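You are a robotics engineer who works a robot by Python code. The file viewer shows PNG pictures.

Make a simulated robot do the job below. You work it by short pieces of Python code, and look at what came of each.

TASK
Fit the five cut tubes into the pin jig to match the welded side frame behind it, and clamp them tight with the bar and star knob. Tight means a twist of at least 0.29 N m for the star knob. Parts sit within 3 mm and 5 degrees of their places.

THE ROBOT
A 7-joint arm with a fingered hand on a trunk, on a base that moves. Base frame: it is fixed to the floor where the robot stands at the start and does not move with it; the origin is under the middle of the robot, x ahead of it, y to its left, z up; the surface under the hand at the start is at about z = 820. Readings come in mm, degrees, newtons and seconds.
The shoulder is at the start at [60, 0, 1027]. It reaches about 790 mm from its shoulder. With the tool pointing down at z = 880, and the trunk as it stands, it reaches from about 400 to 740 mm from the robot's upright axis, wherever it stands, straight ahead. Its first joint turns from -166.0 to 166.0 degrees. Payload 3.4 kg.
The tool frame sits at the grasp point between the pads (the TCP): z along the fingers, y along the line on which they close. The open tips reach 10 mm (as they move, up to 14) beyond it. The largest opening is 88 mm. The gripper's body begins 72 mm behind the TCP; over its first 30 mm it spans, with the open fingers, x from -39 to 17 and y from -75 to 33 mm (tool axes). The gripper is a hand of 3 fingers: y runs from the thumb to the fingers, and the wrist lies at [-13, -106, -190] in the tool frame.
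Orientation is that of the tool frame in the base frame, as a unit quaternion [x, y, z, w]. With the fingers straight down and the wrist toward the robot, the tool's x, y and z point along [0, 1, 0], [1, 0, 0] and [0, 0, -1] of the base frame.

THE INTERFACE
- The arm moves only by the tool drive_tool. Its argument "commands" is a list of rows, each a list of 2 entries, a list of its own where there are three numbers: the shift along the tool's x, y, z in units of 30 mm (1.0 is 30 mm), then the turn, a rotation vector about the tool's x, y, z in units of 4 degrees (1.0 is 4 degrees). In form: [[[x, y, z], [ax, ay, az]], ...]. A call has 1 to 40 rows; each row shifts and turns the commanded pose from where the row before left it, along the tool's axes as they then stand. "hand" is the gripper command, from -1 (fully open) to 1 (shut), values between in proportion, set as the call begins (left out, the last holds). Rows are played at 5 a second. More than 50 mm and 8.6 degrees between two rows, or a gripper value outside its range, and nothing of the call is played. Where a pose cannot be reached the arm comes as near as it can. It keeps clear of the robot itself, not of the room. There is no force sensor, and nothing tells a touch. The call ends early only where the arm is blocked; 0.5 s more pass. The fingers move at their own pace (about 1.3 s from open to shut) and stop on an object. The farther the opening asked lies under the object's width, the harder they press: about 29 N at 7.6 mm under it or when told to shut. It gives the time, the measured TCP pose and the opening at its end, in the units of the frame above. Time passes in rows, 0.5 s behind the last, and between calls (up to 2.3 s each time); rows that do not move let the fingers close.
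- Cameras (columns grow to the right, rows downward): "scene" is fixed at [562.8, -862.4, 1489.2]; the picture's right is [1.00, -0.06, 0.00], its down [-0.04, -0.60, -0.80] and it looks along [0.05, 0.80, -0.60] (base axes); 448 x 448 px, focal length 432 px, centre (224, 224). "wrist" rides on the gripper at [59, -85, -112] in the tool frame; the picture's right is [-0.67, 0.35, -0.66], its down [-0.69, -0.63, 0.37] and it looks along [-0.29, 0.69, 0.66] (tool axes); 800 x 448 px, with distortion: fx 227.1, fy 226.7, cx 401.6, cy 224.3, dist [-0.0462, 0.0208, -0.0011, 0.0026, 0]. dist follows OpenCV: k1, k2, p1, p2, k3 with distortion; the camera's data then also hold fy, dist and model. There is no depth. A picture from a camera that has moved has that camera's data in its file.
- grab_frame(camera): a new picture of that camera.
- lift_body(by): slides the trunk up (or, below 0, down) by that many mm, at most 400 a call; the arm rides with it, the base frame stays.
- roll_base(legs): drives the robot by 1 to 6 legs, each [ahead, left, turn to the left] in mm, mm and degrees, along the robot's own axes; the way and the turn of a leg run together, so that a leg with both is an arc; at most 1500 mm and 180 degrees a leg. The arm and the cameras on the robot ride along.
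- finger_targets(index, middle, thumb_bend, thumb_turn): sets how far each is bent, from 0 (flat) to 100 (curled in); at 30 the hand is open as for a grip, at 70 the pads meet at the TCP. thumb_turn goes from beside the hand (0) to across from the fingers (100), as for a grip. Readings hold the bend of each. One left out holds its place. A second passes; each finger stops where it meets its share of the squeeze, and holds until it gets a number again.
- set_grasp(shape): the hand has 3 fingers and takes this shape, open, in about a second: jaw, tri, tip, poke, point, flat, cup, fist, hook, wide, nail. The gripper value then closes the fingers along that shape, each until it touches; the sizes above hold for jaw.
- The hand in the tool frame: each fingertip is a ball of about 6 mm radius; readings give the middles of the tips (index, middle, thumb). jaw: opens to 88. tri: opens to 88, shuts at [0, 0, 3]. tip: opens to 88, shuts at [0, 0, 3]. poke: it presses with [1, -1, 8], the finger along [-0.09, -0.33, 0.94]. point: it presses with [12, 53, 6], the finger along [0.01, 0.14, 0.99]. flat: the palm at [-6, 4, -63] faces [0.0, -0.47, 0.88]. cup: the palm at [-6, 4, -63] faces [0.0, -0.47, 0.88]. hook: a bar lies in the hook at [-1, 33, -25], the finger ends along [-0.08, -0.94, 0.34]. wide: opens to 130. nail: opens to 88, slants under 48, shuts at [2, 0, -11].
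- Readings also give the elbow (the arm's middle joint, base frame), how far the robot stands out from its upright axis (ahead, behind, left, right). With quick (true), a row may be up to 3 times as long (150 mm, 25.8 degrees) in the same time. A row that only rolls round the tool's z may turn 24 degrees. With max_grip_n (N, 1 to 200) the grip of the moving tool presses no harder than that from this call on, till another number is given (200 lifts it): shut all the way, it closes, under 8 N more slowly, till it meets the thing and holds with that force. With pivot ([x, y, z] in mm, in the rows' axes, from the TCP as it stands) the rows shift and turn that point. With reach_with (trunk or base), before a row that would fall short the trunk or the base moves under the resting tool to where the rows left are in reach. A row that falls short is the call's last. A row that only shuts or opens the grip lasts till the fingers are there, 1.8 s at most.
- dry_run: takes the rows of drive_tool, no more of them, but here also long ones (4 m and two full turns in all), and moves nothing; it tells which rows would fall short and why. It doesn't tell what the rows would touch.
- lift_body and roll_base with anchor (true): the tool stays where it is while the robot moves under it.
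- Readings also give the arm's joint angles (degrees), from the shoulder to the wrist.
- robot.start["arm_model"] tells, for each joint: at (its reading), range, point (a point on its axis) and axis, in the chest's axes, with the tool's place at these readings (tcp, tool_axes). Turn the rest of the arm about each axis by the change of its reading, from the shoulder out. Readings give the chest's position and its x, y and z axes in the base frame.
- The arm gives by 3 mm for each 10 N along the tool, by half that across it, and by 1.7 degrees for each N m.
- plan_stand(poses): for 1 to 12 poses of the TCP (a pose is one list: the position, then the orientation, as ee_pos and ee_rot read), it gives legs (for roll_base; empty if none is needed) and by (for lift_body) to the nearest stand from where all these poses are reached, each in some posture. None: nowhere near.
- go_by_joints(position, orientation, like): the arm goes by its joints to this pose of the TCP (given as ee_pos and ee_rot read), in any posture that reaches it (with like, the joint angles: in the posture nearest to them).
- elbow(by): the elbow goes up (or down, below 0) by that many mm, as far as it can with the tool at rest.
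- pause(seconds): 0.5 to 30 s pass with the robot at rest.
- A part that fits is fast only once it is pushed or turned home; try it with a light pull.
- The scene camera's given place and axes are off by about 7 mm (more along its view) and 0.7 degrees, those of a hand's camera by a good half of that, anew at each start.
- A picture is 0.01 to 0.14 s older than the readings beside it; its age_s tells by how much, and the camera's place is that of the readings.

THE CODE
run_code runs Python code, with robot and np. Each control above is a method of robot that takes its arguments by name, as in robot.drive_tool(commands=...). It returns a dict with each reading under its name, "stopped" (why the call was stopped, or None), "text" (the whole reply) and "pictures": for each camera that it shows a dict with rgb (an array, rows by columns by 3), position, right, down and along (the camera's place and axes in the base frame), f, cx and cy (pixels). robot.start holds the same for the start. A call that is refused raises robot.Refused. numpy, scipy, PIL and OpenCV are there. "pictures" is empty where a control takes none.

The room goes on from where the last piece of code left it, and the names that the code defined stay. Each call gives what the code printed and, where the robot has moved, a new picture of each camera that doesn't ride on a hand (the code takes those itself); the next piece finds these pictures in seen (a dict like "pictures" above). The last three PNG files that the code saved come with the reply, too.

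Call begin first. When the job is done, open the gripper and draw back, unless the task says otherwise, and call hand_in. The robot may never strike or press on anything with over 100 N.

Request:
begin()

```text
The code runs in /workdir/runs/start0.
clock: 0.0
ee_pos: [383.5, -208.9, 1168.1]
ee_rot: [0.707, 0.707, 0.001, 0.0]
finger_gap: 87.6
shape: jaw
bend: [30.0, 30.0, 30.0, 97.0]
fingertips: [[5.2, 48.5, 2.0], [-8.4, 49.8, 3.7], [0.8, -50.3, 0.9]]
joint angles: [37.7, -6.1, -7.1, 89.6, 26.0, 70.5, -48.0]
elbow: [62.5, -4.7, 1290.9]
trunk travel left (down, up): [-500.0, 90.0]
robot x, y, heading: [-2.4, -0.7, 0.1]
stands out: [447.0, 245.0, 239.0, 272.0]
chest position: [-0.6, 0.4, 1027.0]
chest axes: [[1.0, 0.0, 0.0006], [0.0, 1.0, -0.0003], [-0.0006, 0.0003, 1.0]]
at 0 s; pictures: scene
```

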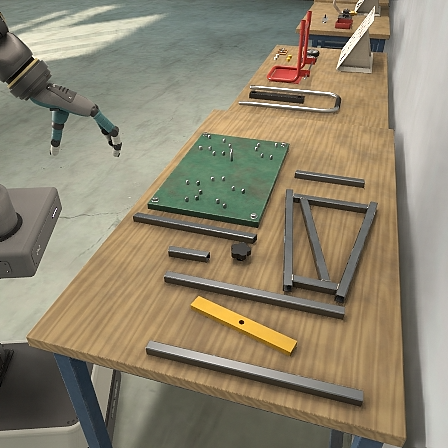

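```python
import numpy as np, cv2
from PIL import Image
print({k:(v if k not in('pictures','text') else None) for k,v in robot.start.items()})
r=robot.grab_frame(camera='wrist')
print(r['text'])
p=r['pictures']['wrist']
print({k:v for k,v in p.items() if k!='rgb'})
Image.fromarray(p['rgb']).save('w.png')
s=robot.start['pictures']['scene']
print({k:v for k,v in s.items() if k!='rgb'})
Image.fromarray(s['rgb']).resize((1344,1344),Image.LANCZOS).save('s.png')
```

```text
{'stopped': None, 'text': None, 'clock': 0.0, 'ee_pos': [383.5, -208.9, 1168.1], 'ee_rot': [0.707, 0.707, 0.001, 0.0], 'finger_gap': 87.6, 'shape': 'jaw', 'bend': [30.0, 30.0, 30.0, 97.0], 'fingertips': [[5.2, 48.5, 2.0], [-8.4, 49.8, 3.7], [0.8, -50.3, 0.9]], 'joint angles': [37.7, -6.1, -7.1, 89.6, 26.0, 70.5, -48.0], 'elbow': [62.5, -4.7, 1290.9], 'trunk travel left (down, up)': [-500.0, 90.0], 'robot x, y, heading': [-2.4, -0.7, 0.1], 'stands out': [447.0, 245.0, 239.0, 272.0], 'chest position': [-0.6, 0.4, 1027.0], 'chest axes': [[1.0, 0.0, 0.0006], [0.0, 1.0, -0.0003], [-0.0006, 0.0003, 1.0]], 'pictures': None, 'arm_model': {'at': [37.68, -6.14, -7.12, 89.63, 26.0, 70.48, -48.02], 'range': [[-164.0, 164.0], [-84.0, 118.0], [-147.0, 147.0], [2.0, 147.0], [-164.0, 164.0], [-115.0, 115.0], [-172.0, 172.0]], 'point': [[60.5, -0.2, -153.2], [60.6, -0.3, 0.3], [54.1, 4.8, 78.0], [62.9, -7.3, 262.8], [129.9, -74.6, 308.0], [278.7, -222.6, 331.6], [320.8, -222.6, 275.7]], 'axis': [[-0.0006, 0.0003, -1.0], [0.6112, 0.7915, -0.0002], [-0.0841, 0.0651, 0.9943], [0.704, 0.7101, 0.013], [0.7046, -0.7007, 0.1119], [0.594, 0.6687, 0.4472], [0.6014, 0.0002, -0.799]], 'slides': [False, False, False, False, False, False, False], 'tcp': [384.5, -209.8, 141.8], 'tool_axes': [[0.0001, 1.0, 0.0003], [1.0, -0.0001, -0.0006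], [-0.0006, 0.0003, -1.0]]}}
taken
{'position': array([ 298.5, -151.7, 1279.9]), 'right': array([ 0.3474, -0.6696,  0.6565]), 'down': array([-0.6292, -0.6856, -0.3662]), 'along': array([ 0.6953, -0.2858, -0.6594]), 'f': 227.1, 'cx': 401.6, 'cy': 224.3, 'fy': 226.7, 'dist': array([-0.0462,  0.0208, -0.0011,  0.0026,  0.    ]), 'model': 'radial', 'age_s': 0.113}
{'position': array([ 562.8, -862.4, 1489.2]), 'right': array([ 0.9982, -0.0607,  0.    ]), 'down': array([-0.0362, -0.5956, -0.8024]), 'along': array([ 0.0487,  0.801 , -0.5967]), 'f': 432.2, 'cx': 224.0, 'cy': 224.0, 'age_s': 0.098}
at 0 s; pictures: w.png, s.png
```

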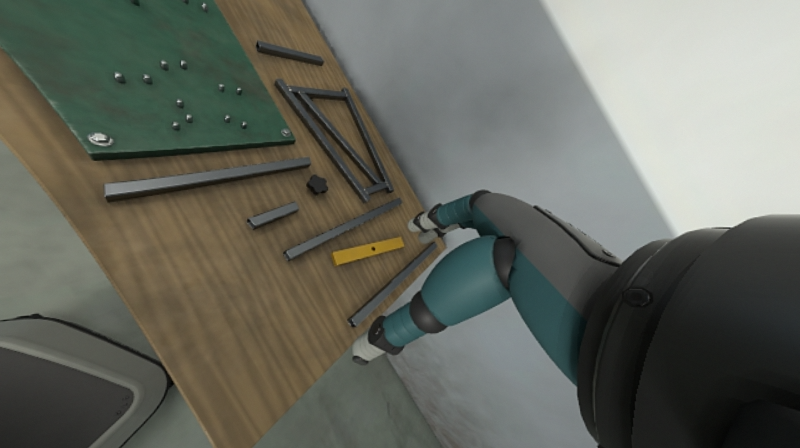

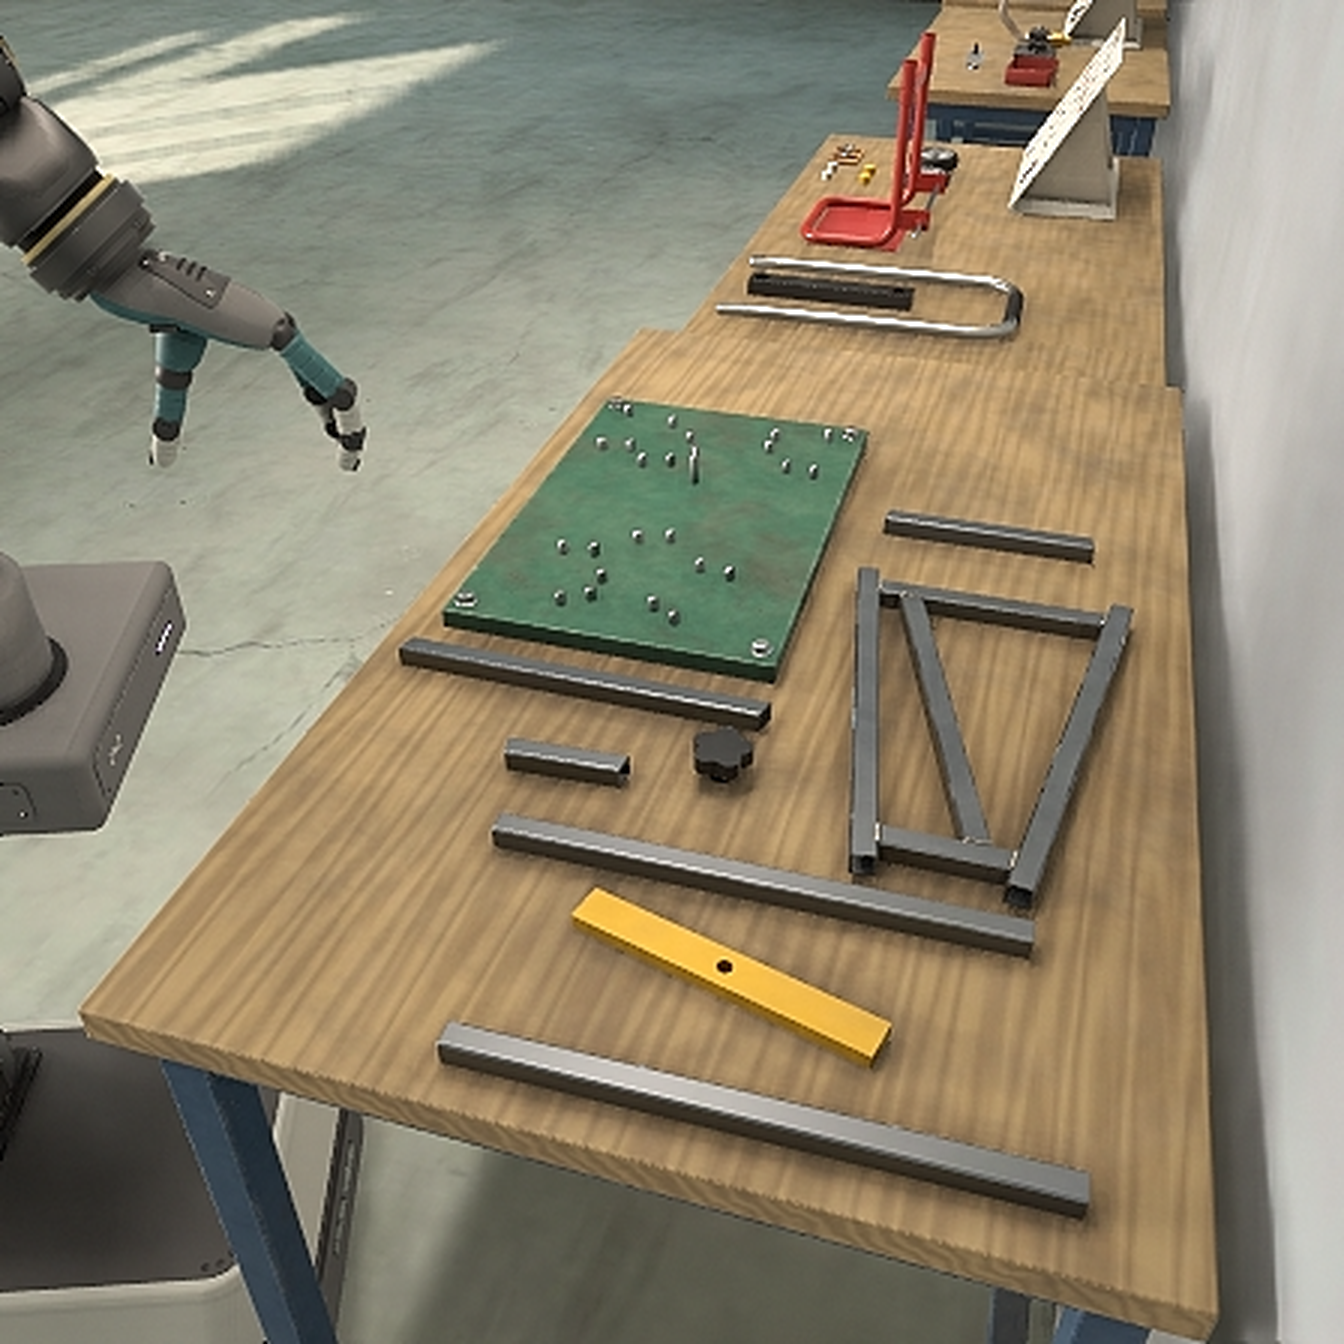

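```python
from scipy.spatial.transform import Rotation as Rot
from PIL import ImageDraw
import time, pickle
def camR(p): return np.array([p['right'],p['down'],p['along']],float)
def Kd(p):
    K=np.array([[p['f'],0,p['cx']],[0,p.get('fy',p['f']),p['cy']],[0,0,1.]])
    return K,np.array(p.get('dist',np.zeros(5)),float)
def proj(p,P):
    P=np.atleast_2d(np.array(P,float)); c=(P-p['position'])@camR(p).T
    K,d=Kd(p); z=np.maximum(c[:,2],1e-3)
    x=c[:,0]/z;y=c[:,1]/z;r2=x*x+y*y
    k=1+d[0]*r2+d[1]*r2*r2
    xd=x*k+2*d[2]*x*y+d[3]*(r2+2*x*x); yd=y*k+d[2]*(r2+2*y*y)+2*d[3]*x*y
    uv=np.stack([K[0,0]*xd+K[0,2],K[1,1]*yd+K[1,2]],1)
    uv[(c[:,2]<1)|(r2>9)]=-1e4
    return uv
def ray(p,uv):
    K,d=Kd(p); uv=np.array(uv,float).reshape(-1,1,2)
    n=cv2.undistortPointsIter(uv,K,d,None,None,(cv2.TERM_CRITERIA_COUNT|cv2.TERM_CRITERIA_EPS,100,1e-9)).reshape(-1,2)
    v=np.c_[n,np.ones(len(n))]@camR(p)
    return v/np.linalg.norm(v,axis=1,keepdims=True)
def unproj(p,uv,z):
    v=ray(p,uv); t=(z-p['position'][2])/v[:,2]
    return p['position']+v*t[:,None]
def ortho(p,z,x0,x1,y0,y1,s=1.5,grid=50,name=None):
    # picture: up = +x, left = +y
    W=int((y1-y0)*s);H=int((x1-x0)*s)
    yy,xx=np.meshgrid(y1-(np.arange(W))/s,x1-(np.arange(H))/s)
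    uv=proj(p,np.c_[xx.ravel(),yy.ravel(),np.full(xx.size,z)]).astype(np.float32)
    im=cv2.remap(p['rgb'],uv[:,0].reshape(H,W),uv[:,1].reshape(H,W),cv2.INTER_CUBIC)
    im=Image.fromarray(im)
    if grid:
        d=ImageDraw.Draw(im,'RGBA')
        for x in range(int(np.ceil(x0/grid))*grid,int(x1)+1,grid):
            d.line([(0,(x1-x)*s),(W,(x1-x)*s)],fill=(0,255,255,70)); d.text((2,(x1-x)*s),str(x),fill=(255,255,0))
        for y in range(int(np.ceil(y0/grid))*grid,int(y1)+1,grid):
            d.line([((y1-y)*s,0),((y1-y)*s,H)],fill=(0,255,255,70)); d.text(((y1-y)*s+2,2),str(y),fill=(255,255,0))
    if name: im.save(name)
    return im
S0=s; W0=p
ortho(S0,835,250,1050,-600,450,1.3,name='o1.png')
ortho(W0,835,250,1050,-600,450,1.3,name='o2.png')
```

```text
at 0 s; pictures: o1.png, o2.png
```

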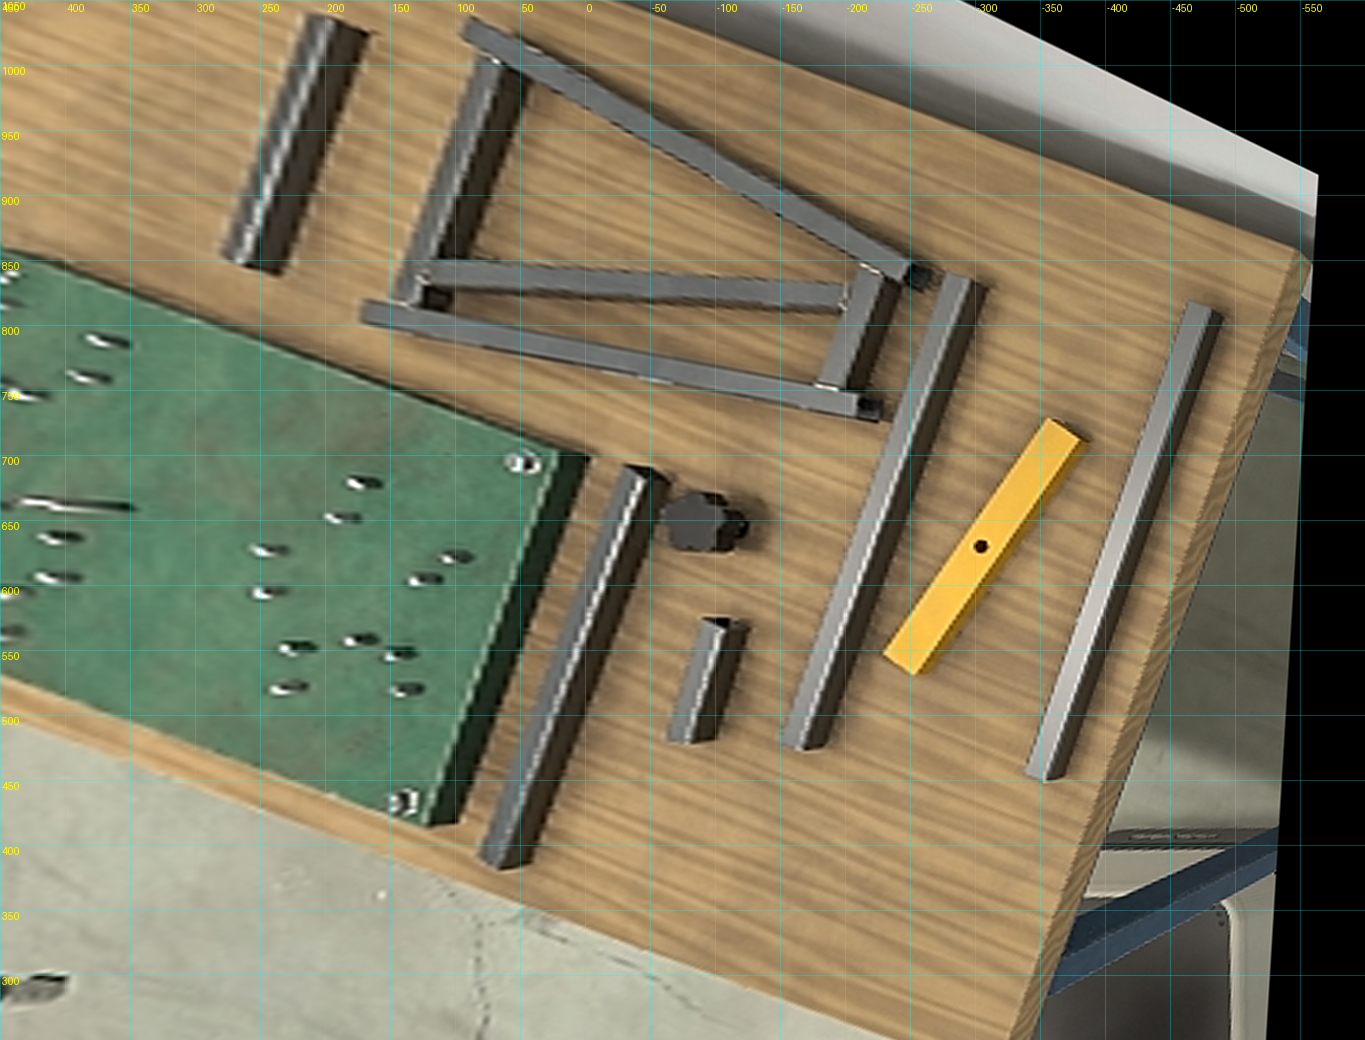

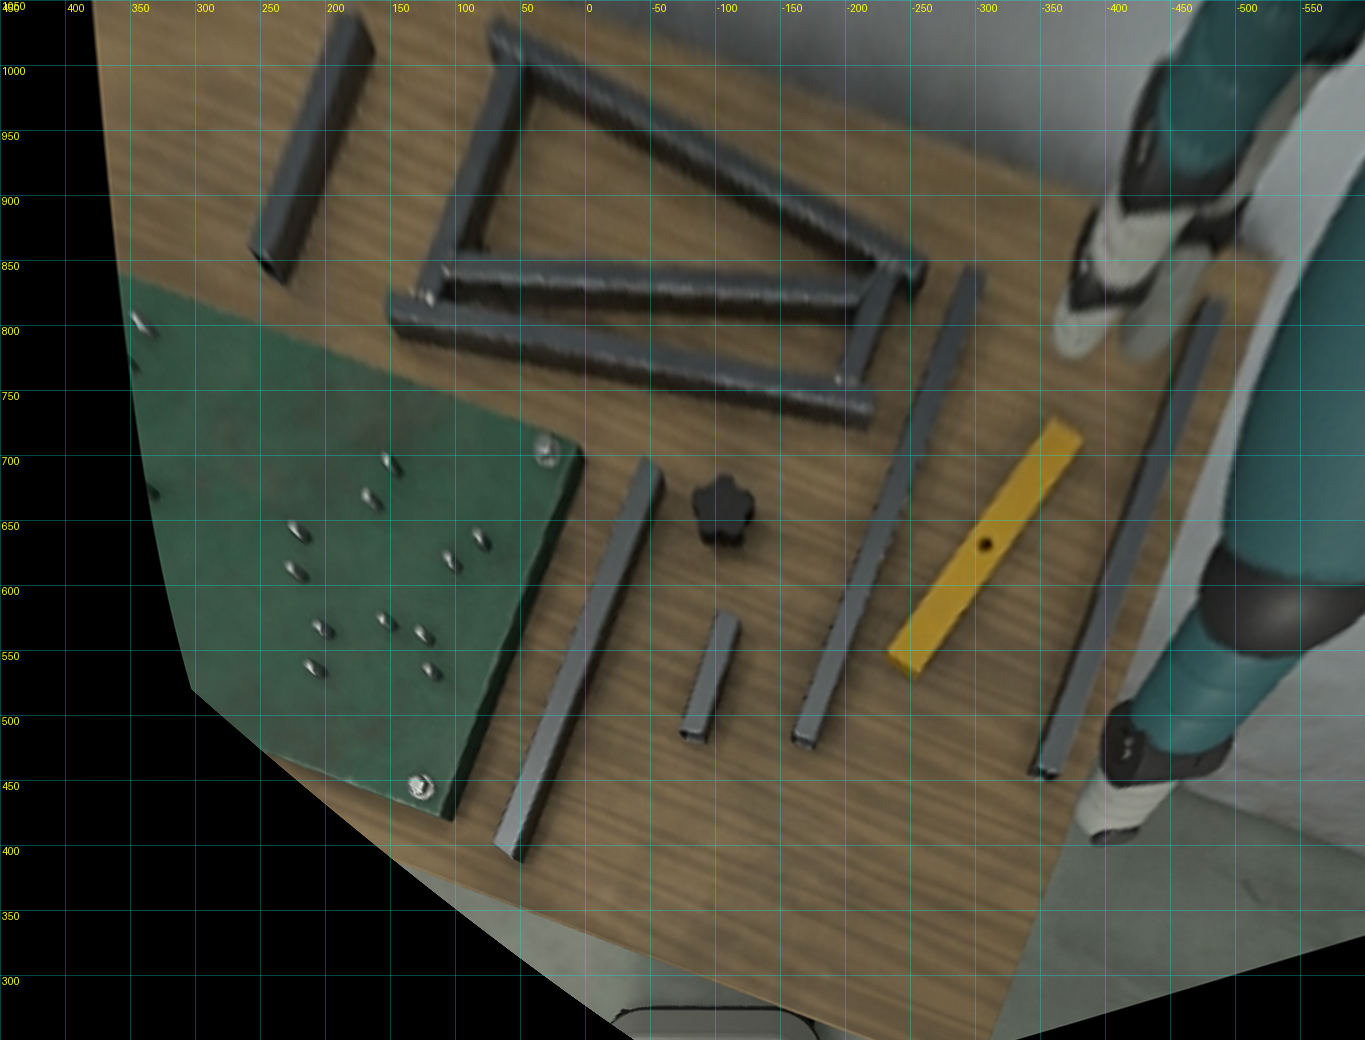

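```python
ST={'r':robot.start}
LOG=[]
def upd(r):
    if 'ee_pos' in r: ST['r']=r
    if r.get('stopped'): print('STOPPED:',r['stopped'])
    return r
def pose():
    r=ST['r']; return np.array(r['ee_pos'],float),Rot.from_quat(r['ee_rot']).as_matrix()
P0,R0=pose()
RC=R0.T@camR(W0).T; U_,_,Vt=np.linalg.svd(RC); RC=U_@Vt   # camera axes in tool
PC=R0.T@(W0['position']-P0)
print(RC.T,PC)
def rows_to(P,R,P1,R1,step=25.,ang=6.):
    rv=Rot.from_matrix(R.T@R1).as_rotvec()
    n=int(max(1,np.ceil(np.linalg.norm(P1-P)/step),np.ceil(np.degrees(np.linalg.norm(rv))/ang)))
    rows=[];Rk=R.copy()
    for k in range(n):
        d=Rk.T@((P1-P)/n)
        rows.append([(d/30).tolist(),(np.degrees(rv)/n/4).tolist()])
        Rk=Rk@Rot.from_rotvec(rv/n).as_matrix()
    return rows
def path_rows(wps,step=25.,ang=6.,start=None):
    P,R=pose() if start is None else start; rows=[]
    for P1,R1 in wps:
        P1=np.array(P1,float); R1=R if R1 is None else R1
        rows+=rows_to(P,R,P1,R1,step,ang); P,R=P1,R1
    return rows
def Rdown(yaw):  # yaw: heading of tool y (thumb->fingers) in base, deg
    return Rot.from_euler('z',yaw,degrees=True).as_matrix()@np.array([[0,1,0],[1,0,0],[0,0,-1.]])
def show():
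    r=ST['r']; P,R=pose()
    print('t',r['clock'],'P',P,'yaw %.2f'%np.degrees(np.arctan2(R[1,1],R[0,1])),'zax',R[:,2].round(3),'gap',r['finger_gap'],'J',r['joint angles'],'elbow',r['elbow'],'base',r['robot x, y, heading'],'trunk',r['trunk travel left (down, up)'])
def camlook(Pc,yaw,Rt=None):
    # tool pose with the camera at Pc looking straight down; tool y heading ~ yaw
    a=Rdown(yaw)@RC[:,2]; ax=np.cross(a,[0,0,-1.]); an=np.arcsin(np.linalg.norm(ax))
    R=Rot.from_rotvec(ax/np.linalg.norm(ax)*an).as_matrix()@Rdown(yaw)
    return np.array(Pc,float)-R@PC,R
Pt,Rt=camlook([560,200,1130],20)
print(Pt,Rt)
print(robot.dry_run(commands=path_rows([(Pt,Rt)]))['text'])
print(unproj(S0,[[80/3,1008/3],[640/3,330/3],[1218/3,1315/3],[1183/3,390/3]],820))
```

```text
[[-0.6686248   0.34833971 -0.65696295]
 [-0.68608368 -0.62969489  0.36438102]
 [-0.28675784  0.69436574  0.66001981]] [  57.35816061  -84.84183939 -111.83909737]
[541.32695937 180.14652598 980.82481063] [[-0.21236442  0.6257396  -0.75056732]
 [ 0.93416877  0.35539579  0.03197715]
 [ 0.28675784 -0.69436574 -0.66001981]]
would fall short: row 19 (row 19: the arm is stretched; short by 22.0 mm and 3.0 degrees; no clear posture reaches the last pose from here; it does with the base 100.0 mm ahead and 0.0 to the left; it does with the tool turned by [18.0, -12.0, -21.0] degrees about the base axes; with reach_with the robot looks for a place from which the rows are in reach)
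fingertips at the last pose, as now bent (base frame): [[569.0, 201.0, 947.0], [572.0, 189.0, 941.0], [509.0, 162.0, 1015.0]]
[[ 216.45575022 -301.53703636  820.        ]
 [ 621.21711919  805.3231146   820.        ]
 [ 866.30313573 -539.39693441  820.        ]
 [1276.04483822  574.66678971  820.        ]]
at 0 s; pictures: scene
```

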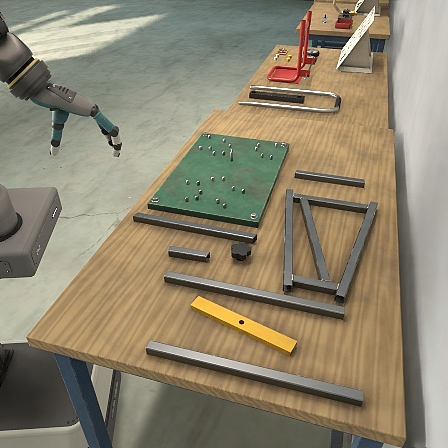

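```python
TH=-20.1
RT=Rot.from_euler('z',TH,degrees=True).as_matrix()
def T2B(p): return np.array(p,float)@RT.T
def B2T(p): return np.array(p,float)@RT
r=upd(robot.roll_base(legs=[[0,0,-20.2],[0,400,0]]))
print(r['text']); show()
```

```text
clock: 3.8
ee_pos: [422.5, 48.2, 1169.0]
ee_rot: [0.815, 0.58, 0.001, 0.0]
finger_gap: 87.7
shape: jaw
bend: [30.0, 30.0, 30.0, 97.0]
fingertips: [[5.2, 48.5, 2.0], [-8.4, 49.8, 3.7], [0.8, -50.3, 0.9]]
joint angles: [37.6, -6.2, -7.1, 89.7, 26.0, 70.4, -48.0]
elbow: [186.2, 344.8, 1289.0]
trunk travel left (down, up): [-500.0, 90.0]
robot x, y, heading: [125.5, 370.8, -19.1]
stands out: [447.0, 280.0, 281.0, 280.0]
chest position: [129.5, 371.7, 1027.1]
chest axes: [[0.9444, -0.3289, 0.0006], [0.3289, 0.9444, -0.0004], [-0.0004, 0.0006, 1.0]]
t 3.8 P [ 422.5   48.2 1169. ] yaw -19.12 zax [ 0.002  0.001 -1.   ] gap 87.7 J [37.6, -6.2, -7.1, 89.7, 26.0, 70.4, -48.0] elbow [186.2, 344.8, 1289.0] base [125.5, 370.8, -19.1] trunk [-500.0, 90.0]
at 4 s; pictures: scene
```

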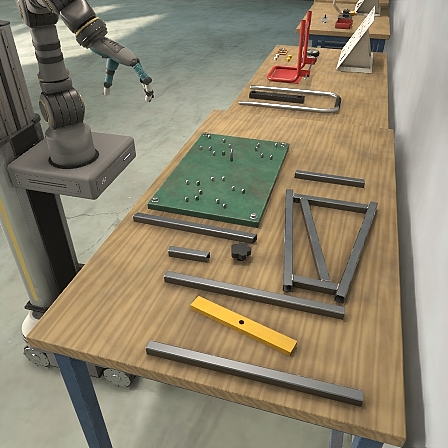

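```python
def tobody(P):
    x,y,h=ST['r']['robot x, y, heading']; return (np.array(P)-[x,y,0])@Rot.from_euler('z',h,degrees=True).as_matrix()
for z in (800,830,860,880,900):
    print(z,tobody(unproj(S0,[[134,138],[96,182],[96,198]],z)).round(0).tolist())
def go(wps,step=25.,ang=6.,hand=None,check=True,**kw):
    rows=path_rows(wps,step,ang)
    if check and len(rows)<=40:
        t=robot.dry_run(commands=rows)['text']
        if 'would fall short' in t and not t.startswith('no') :
            print('DRY:',t); return None
    r=None
    for i in range(0,len(rows),40):
        a=dict(commands=rows[i:i+40],**kw)
        if hand is not None: a['hand']=hand
        r=upd(robot.drive_tool(**a))
        if r.get('stopped'): break
    return r
PICS=[]
def snap(name=None):
    r=robot.grab_frame(camera='wrist'); p=dict(r['pictures']['wrist'])
    p['P'],p['R']=pose(); p['base']=ST['r']['robot x, y, heading']; p['id']=len(PICS); PICS.append(p)
    if name: Image.fromarray(p['rgb']).save(name)
    return p
Pt,Rt=camlook(T2B([470,380,1120]),TH+0)
print(robot.dry_run(commands=path_rows([(Pt,Rt)]))['text'])
```

```text
800 [[109.0, 288.0, 800.0], [130.0, -27.0, 800.0], [175.0, -108.0, 800.0]]
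830 [[140.0, 231.0, 830.0], [160.0, -70.0, 830.0], [203.0, -148.0, 830.0]]
860 [[171.0, 174.0, 860.0], [190.0, -114.0, 860.0], [231.0, -187.0, 860.0]]
880 [[191.0, 136.0, 880.0], [210.0, -143.0, 880.0], [249.0, -214.0, 880.0]]
900 [[212.0, 98.0, 900.0], [230.0, -172.0, 900.0], [268.0, -240.0, 900.0]]
every row is in reach
fingertips at the last pose, as now bent (base frame): [[583.0, 189.0, 936.0], [577.0, 178.0, 931.0], [511.0, 198.0, 1004.0]]
at 4 s; pictures: scene
```

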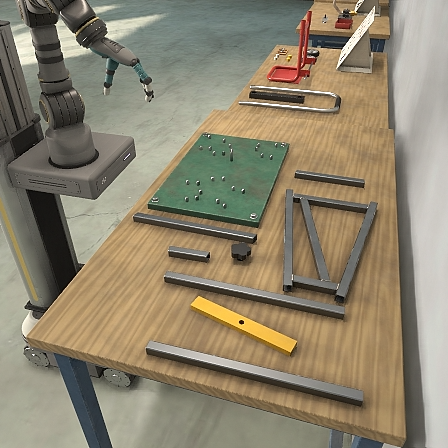

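```python
def go(wps,step=25.,ang=6.,hand=None,check=True,**kw):
    rows=path_rows(wps,step,ang)
    if check and len(rows)<=40:
        t=robot.dry_run(commands=rows)['text']
        if not t.startswith('every row'):
            print('DRY:',t); return None
    r=None
    for i in range(0,len(rows),40):
        a=dict(commands=rows[i:i+40],**kw)
        if hand is not None: a['hand']=hand
        r=upd(robot.drive_tool(**a))
        if r.get('stopped'): break
    return r
def orthoT(p,z,u0,u1,v0,v1,s=1.5,grid=50,name=None,gain=1.0):
    q=dict(p); q['position']=B2T(p['position'])
    for k in('right','down','along'): q[k]=B2T(p[k])
    if gain!=1: q['rgb']=(255*(p['rgb']/255.)**(1/gain)).astype(np.uint8)
    return ortho(q,z,u0,u1,v0,v1,s,grid,name)
Pt,Rt=camlook(T2B([470,420,1140]),TH+0)
r=go([(Pt,Rt)]); show()
p=snap('w.png'); orthoT(p,840,300,750,150,800,2,name='o1.png')
```

```text
t 6.8 P [561.7 230.4 987.1] yaw -11.00 zax [-0.551  0.505 -0.664] gap 87.7 J [16.4, 26.5, 10.0, 81.3, 12.1, 82.0, -3.0] elbow [309.9, 270.5, 1243.3] base [125.5, 370.6, -19.1] trunk [-500.0, 90.0]
at 7 s; pictures: scene, w.png, o1.png
```

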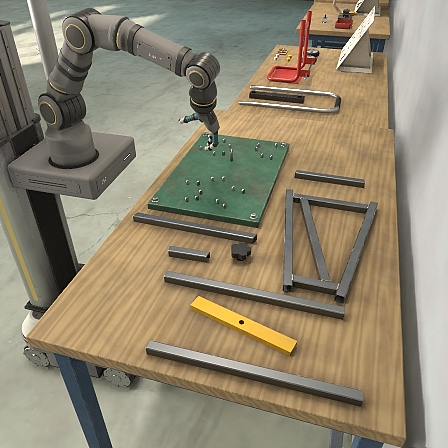

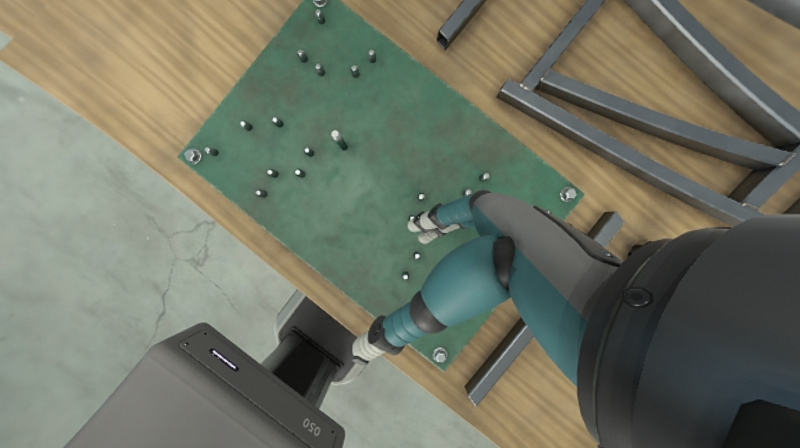

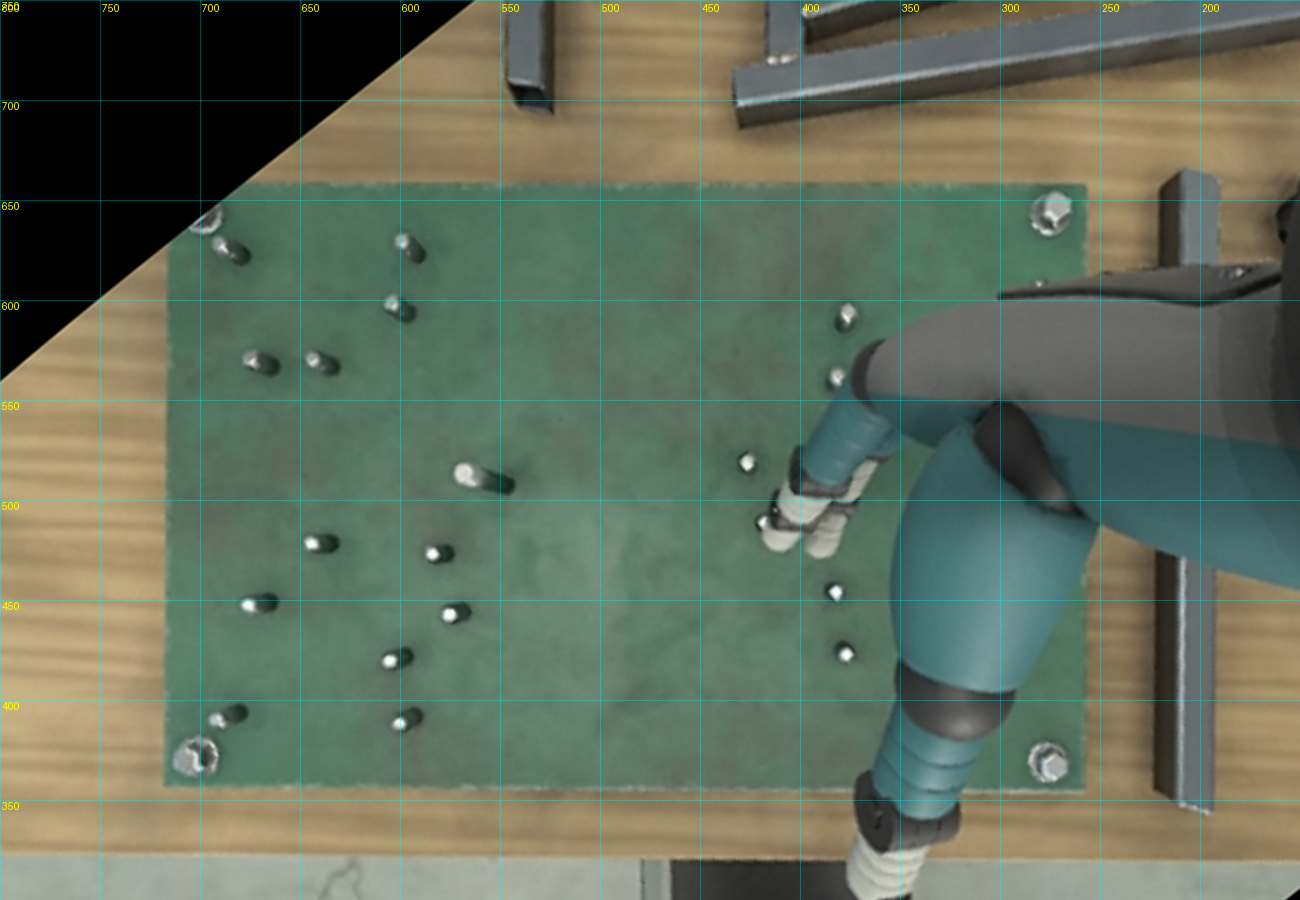

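```python
ims=[]
for c,yw in [([490,260,1140],0),([560,330,1130],-35),([540,520,1140],-20)]:
    Pt,Rt=camlook(T2B(c),TH+yw)
    r=go([(Pt,Rt)])
    if r is None: continue
    show(); p=snap(); ims.append(p['rgb'])
Image.fromarray(np.vstack(ims)).save('w.png')
orthoT(PICS[1],840,300,750,150,800,2,name='o1.png')
```

```text
t 8.7 P [520.1  69.9 993.1] yaw -10.36 zax [-0.555  0.512 -0.656] gap 87.7 J [29.5, 44.5, 4.5, 51.9, 9.7, 98.2, -18.8] elbow [324.4, 198.8, 1188.7] base [125.5, 370.6, -19.1] trunk [-500.0, 90.0]
t 10.4 P [615.5 132.4 980.5] yaw -45.88 zax [-0.163  0.731 -0.663] gap 87.7 J [20.0, 39.3, 2.0, 62.6, 17.7, 80.5, 20.0] elbow [338.4, 232.2, 1210.4] base [125.5, 370.6, -19.1] trunk [-500.0, 90.0]
t 12.6 P [659.8 308.  992.1] yaw -29.93 zax [-0.344  0.669 -0.659] gap 87.7 J [3.2, 33.6, 8.5, 70.0, 15.3, 76.3, 26.8] elbow [347.9, 289.7, 1225.6] base [125.5, 370.6, -19.1] trunk [-500.0, 90.0]
at 13 s; pictures: scene, w.png, o1.png
```

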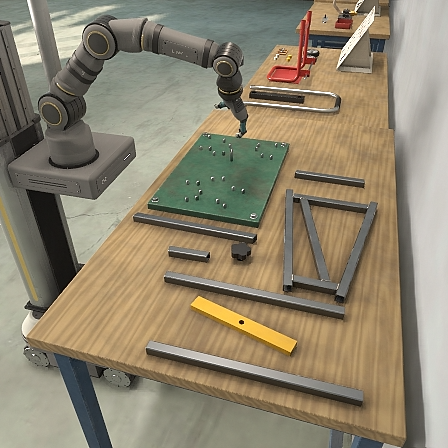

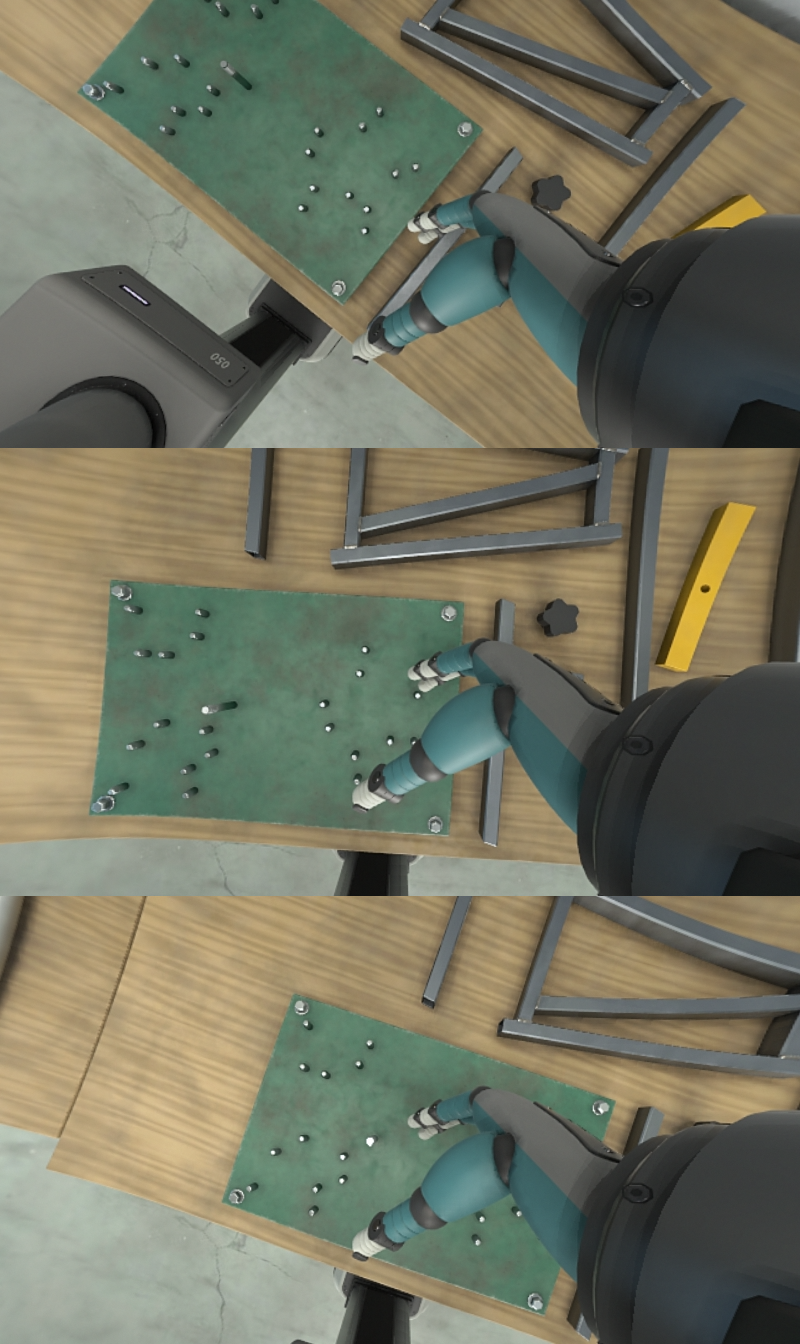

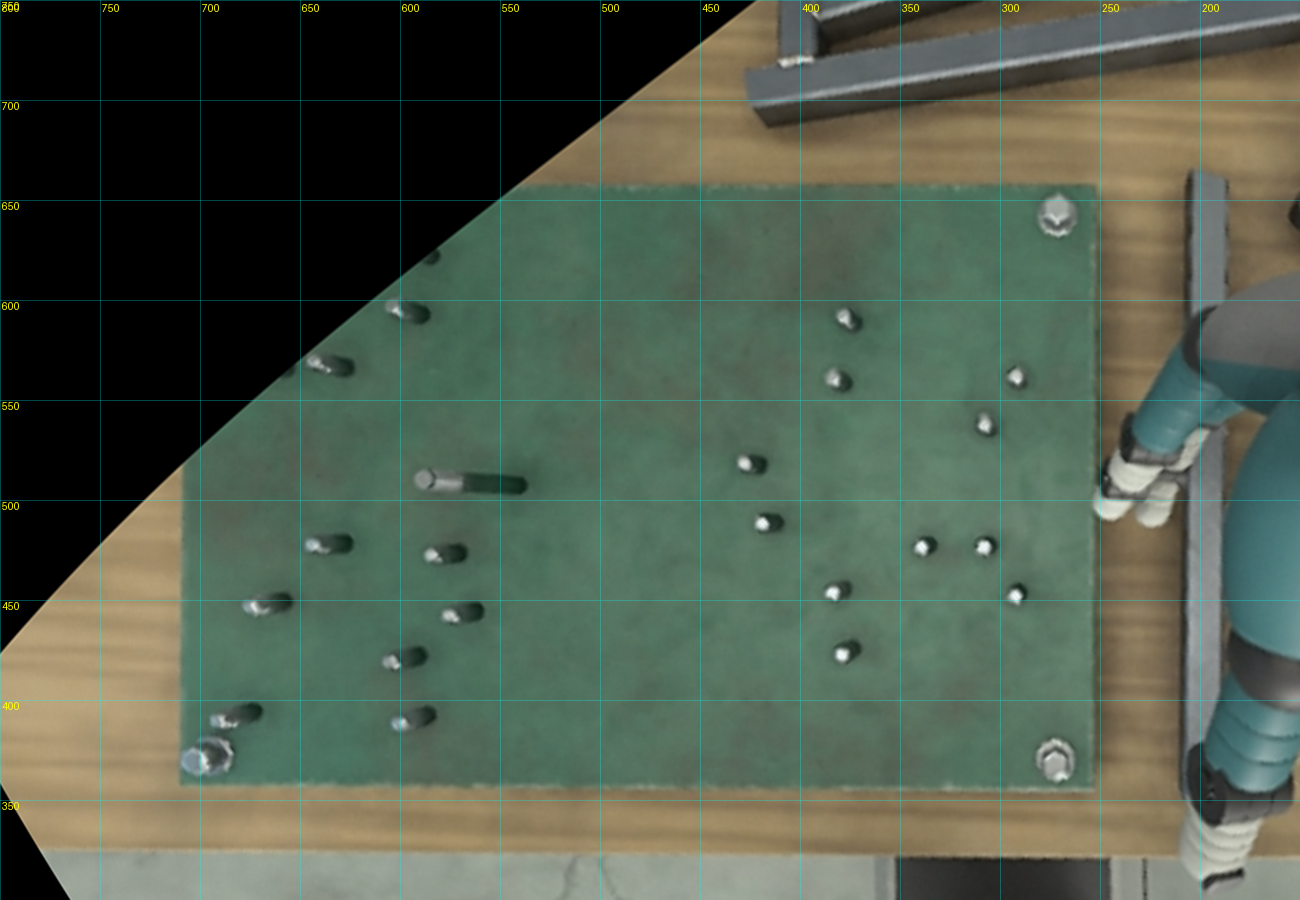

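```python
ims=[]
for c,yw in [([480,560,1010],0),([450,400,1000],30),([500,380,1010],80),([520,560,1000],-40),([540,620,1010],-80)]:
    r=go([(T2B(c),Rdown(TH+yw))],ang=8)
    if r is None: continue
    show(); p=snap(); ims.append(p['rgb'])
if len(ims)%2: ims.append(ims[0]*0)
Image.fromarray(np.vstack([np.hstack(ims[i:i+2]) for i in range(0,len(ims),2)])).save('w.png')
```

```text
t 15.2 P [ 642.8  359.4 1010.3] yaw -20.20 zax [-0.001  0.004 -1.   ] gap 87.7 J [-16.6, 4.2, 8.0, 107.7, -26.1, 36.8, 42.1] elbow [239.9, 356.6, 1285.2] base [125.5, 370.6, -19.1] trunk [-500.0, 90.0]
t 17.0 P [ 561.2  223.5 1000.7] yaw 10.30 zax [ 0.005 -0.009 -1.   ] gap 87.7 J [-4.8, -3.7, -15.4, 118.2, 34.7, 40.5, -62.3] elbow [199.7, 338.5, 1289.2] base [125.5, 370.6, -19.1] trunk [-500.0, 90.0]
t 19.7 P [ 600.3  183.  1010.5] yaw 59.62 zax [-0.004 -0.001 -1.   ] gap 87.7 J [5.7, 27.3, -14.8, 77.7, 43.4, 84.4, -105.7] elbow [317.4, 282.0, 1243.1] base [125.5, 370.6, -19.1] trunk [-500.0, 90.0]
t 23.3 P [679.8 349.3 998.2] yaw -59.87 zax [ 0.001  0.002 -1.   ] gap 87.7 J [-48.1, 23.8, -23.4, 85.9, -28.6, 60.5, 80.1] elbow [312.2, 405.3, 1252.1] base [125.5, 370.6, -19.1] trunk [-500.0, 90.0]
DRY: would fall short: row 6 (row 6: the arm is stretched; short by 7.0 mm and 3.0 degrees; the last pose is in reach with the trunk moved by 50.0 mm; with reach_with the robot looks for a place from which the rows are in reach)
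fingertips at the last pose, as now bent (base frame): [[716.0, 346.0, 1009.0], [703.0, 348.0, 1008.0], [729.0, 445.0, 1010.0]]
at 23 s; pictures: scene, w.png
```

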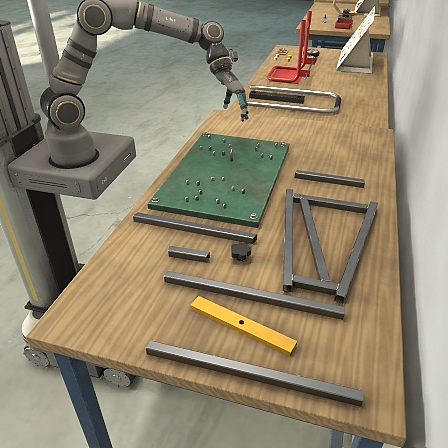

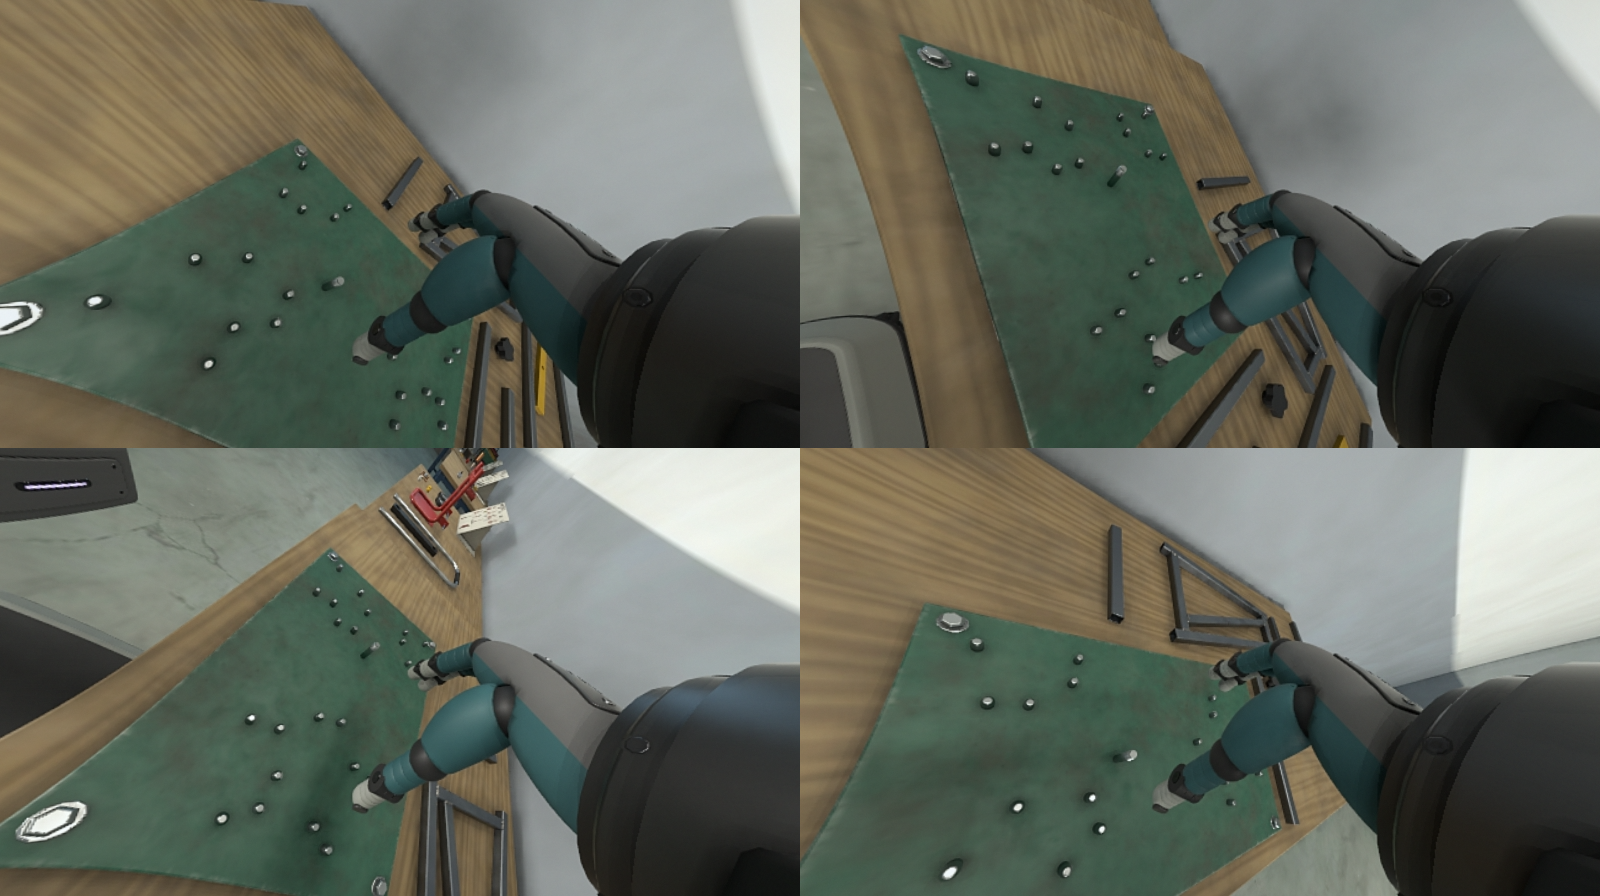

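```python
for p in PICS:
    print(p['id'],(p['R'].T@(p['position']-p['P'])).round(2),np.degrees(Rot.from_matrix(RC.T@p['R'].T@camR(p).T).as_rotvec()).round(2))
from scipy.optimize import least_squares
from scipy.ndimage import map_coordinates, gaussian_filter, gaussian_filter1d
def corr(p,h,d=None):
    q=dict(p); Rc=camR(p).T; U_,_,Vt=np.linalg.svd(Rc); Rc=U_@Vt
    pos=p['position']+Rc@h[:3]; Rc=Rc@Rot.from_rotvec(np.radians(h[3:6])).as_matrix()
    if d is not None:
        pos=pos+d[:3]; Rc=Rot.from_rotvec(np.radians(d[3:6])).as_matrix()@Rc
    q['position']=pos; q['right'],q['down'],q['along']=Rc.T
    return q
# hand mask (open jaw)
HM=np.zeros((448,800),np.uint8)
cv2.fillPoly(HM,[np.array([(345,372),(347,335),(400,295),(430,255),(405,245),(400,212),(470,182),(510,186),(625,250),(650,228),(800,205),(800,448),(585,448),(570,392),(505,310),(440,342),(400,362)])],1)
def platecorners(g):
    u,v,th,z,L,W=g
    c=np.array([[-W/2,-L/2],[W/2,-L/2],[W/2,L/2],[-W/2,L/2]])
    a=np.radians(th); c=c@np.array([[np.cos(a),np.sin(a)],[-np.sin(a),np.cos(a)]])+[u,v]
    return T2B(np.c_[c,np.full(4,z)])
def edgepts(p,q,A,B,feat,rng=6,n=40,mask=HM,thr=0.01,sign=1):
    out=[]
    for t in np.linspace(0.04,0.96,n):
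        X=A+(B-A)*t; uv=proj(q,[X,X+(B-A)*0.002])
        if not(8<uv[0,0]<792 and 8<uv[0,1]<440): continue
        if mask is not None and mask[int(uv[0,1]),int(uv[0,0])]: continue
        d=uv[1]-uv[0]; d/=np.linalg.norm(d); nn=np.array([-d[1],d[0]])
        s=np.arange(-rng,rng+.01,.25)
        pr=np.mean([map_coordinates(feat,(uv[0]+d*k+s[:,None]*nn).T[::-1],order=1,mode='nearest') for k in(-2,-1,0,1,2)],0)
        gr=gaussian_filter1d(pr,3,order=1)*4
        gr=np.abs(gr) if sign==0 else gr*sign
        i=np.argmax(gr)
        if gr[i]<thr or i in(0,len(s)-1): continue
        out.append(uv[0]+s[i]*nn)
    return np.array(out).reshape(-1,2)
def linedist(q,uv,A,B):
    n=np.cross(A-q['position'],B-q['position']); n/=np.linalg.norm(n)
    return ray(q,uv)@n*227
h=np.zeros(6); g=np.array([507,485,0,848,458,300.]); D=np.zeros((len(PICS),6))
for it,rng in enumerate((10,5,3)):
    obs=[];C=platecorners(g)
    for p in PICS:
        q=corr(p,h,D[p['id']]); f=p['rgb'].astype(float); feat=(f[...,0]-f[...,1])/60
        for e in range(4):
            A,B=C[e],C[(e+1)%4]
            inward=np.cross([0,0,1],B-A); inward/=np.linalg.norm(inward)
            if (q['position']-A)@inward<3: continue
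            uv=edgepts(p,q,A,B,feat,rng,sign=0,thr=0.05)
            if len(uv)>3: obs.append((p,e,uv))
    def res(x):
        h=x[:6];C=platecorners(x[6:12]);D=x[12:].reshape(-1,6)
        o=[linedist(corr(p,h,D[p['id']]),uv,C[e],C[(e+1)%4])/0.7 for p,e,uv in obs]
        return np.concatenate(o+[h/[3,3,3,.4,.4,.4],(D/[.4,.4,.4,.1,.1,.1]).ravel()])
    so=least_squares(res,np.r_[h,g,D.ravel()],loss='soft_l1')
    h=so.x[:6];g=so.x[6:12];D=so.x[12:].reshape(-1,6)
    print(h.round(2),g.round(2),np.sqrt(np.mean(so.fun**2)),len(so.fun))
print(D.round(2)); print(np.sqrt(np.diag(np.linalg.inv(so.jac.T@so.jac)))[:12].round(2))
```

```text
0 [  59.52  -85.52 -112.8 ] [ 0.19 -0.07  0.05]
1 [  57.92  -83.51 -112.54] [ 0.11 -0.05  0.15]
2 [  58.68  -84.01 -112.37] [ 0.06 -0.07  0.04]
3 [  57.94  -84.48 -111.49] [ 0.12 -0.1   0.17]
4 [  57.35  -83.3  -110.4 ] [ 0.11 -0.15 -0.04]
5 [  57.24  -84.26 -110.77] [ 0.05 -0.14  0.07]
6 [  56.91  -85.4  -110.76] [-0.09 -0.06  0.13]
7 [  58.34  -83.47 -113.14] [-0.07  0.01  0.04]
[-1.75 -4.08 -1.24  0.39 -0.05  0.25] [ 5.1185e+02  4.9274e+02 -4.6000e-01  8.3848e+02  4.6539e+02  3.0677e+02] 0.2241946050488917 832
[-1.72 -5.19 -1.58  0.36 -0.08  0.19] [ 5.1257e+02  4.9327e+02 -4.0000e-01  8.3808e+02  4.6668e+02  3.0754e+02] 0.2124461231139976 888
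[-1.8  -5.2  -1.56  0.37 -0.07  0.2 ] [ 5.1259e+02  4.9331e+02 -4.1000e-01  8.3807e+02  4.6662e+02  3.0753e+02] 0.20959980029528022 888
[[ 0.06 -0.46  0.07 -0.14 -0.01  0.01]
 [ 0.02  0.03  0.47  0.09 -0.04 -0.01]
 [-0.   -0.02 -0.07 -0.01 -0.01  0.02]
 [-0.24  0.    0.    0.02  0.04  0.08]
 [-0.    0.16  0.21 -0.01  0.01 -0.03]
 [ 0.09 -0.1  -0.04 -0.04 -0.04 -0.11]
 [-0.08  0.3  -0.11  0.05  0.04 -0.02]
 [ 0.13  0.   -0.69  0.09 -0.08  0.1 ]]
[0.65 0.6  1.09 0.09 0.07 0.12 0.44 0.55 0.13 0.89 1.57 1.09]
at 23 s; pictures: none, as the robot has not moved
```

```python
ims=[np.array(orthoT(corr(p,h,D[p['id']]),838,340,690,240,750,1.5)) for p in PICS]
Image.fromarray(np.vstack([np.hstack(ims[i:i+2]) for i in (0,2)])).save('o1.png')
Image.fromarray(np.vstack([np.hstack(ims[i:i+2]) for i in (4,6)])).save('o2.png')
Image.fromarray(PICS[7]['rgb'][130:448,80:400]).resize((1280,1272),Image.BICUBIC).save('w.png')
```

```text
at 23 s; pictures: o1.png, o2.png, w.png
```

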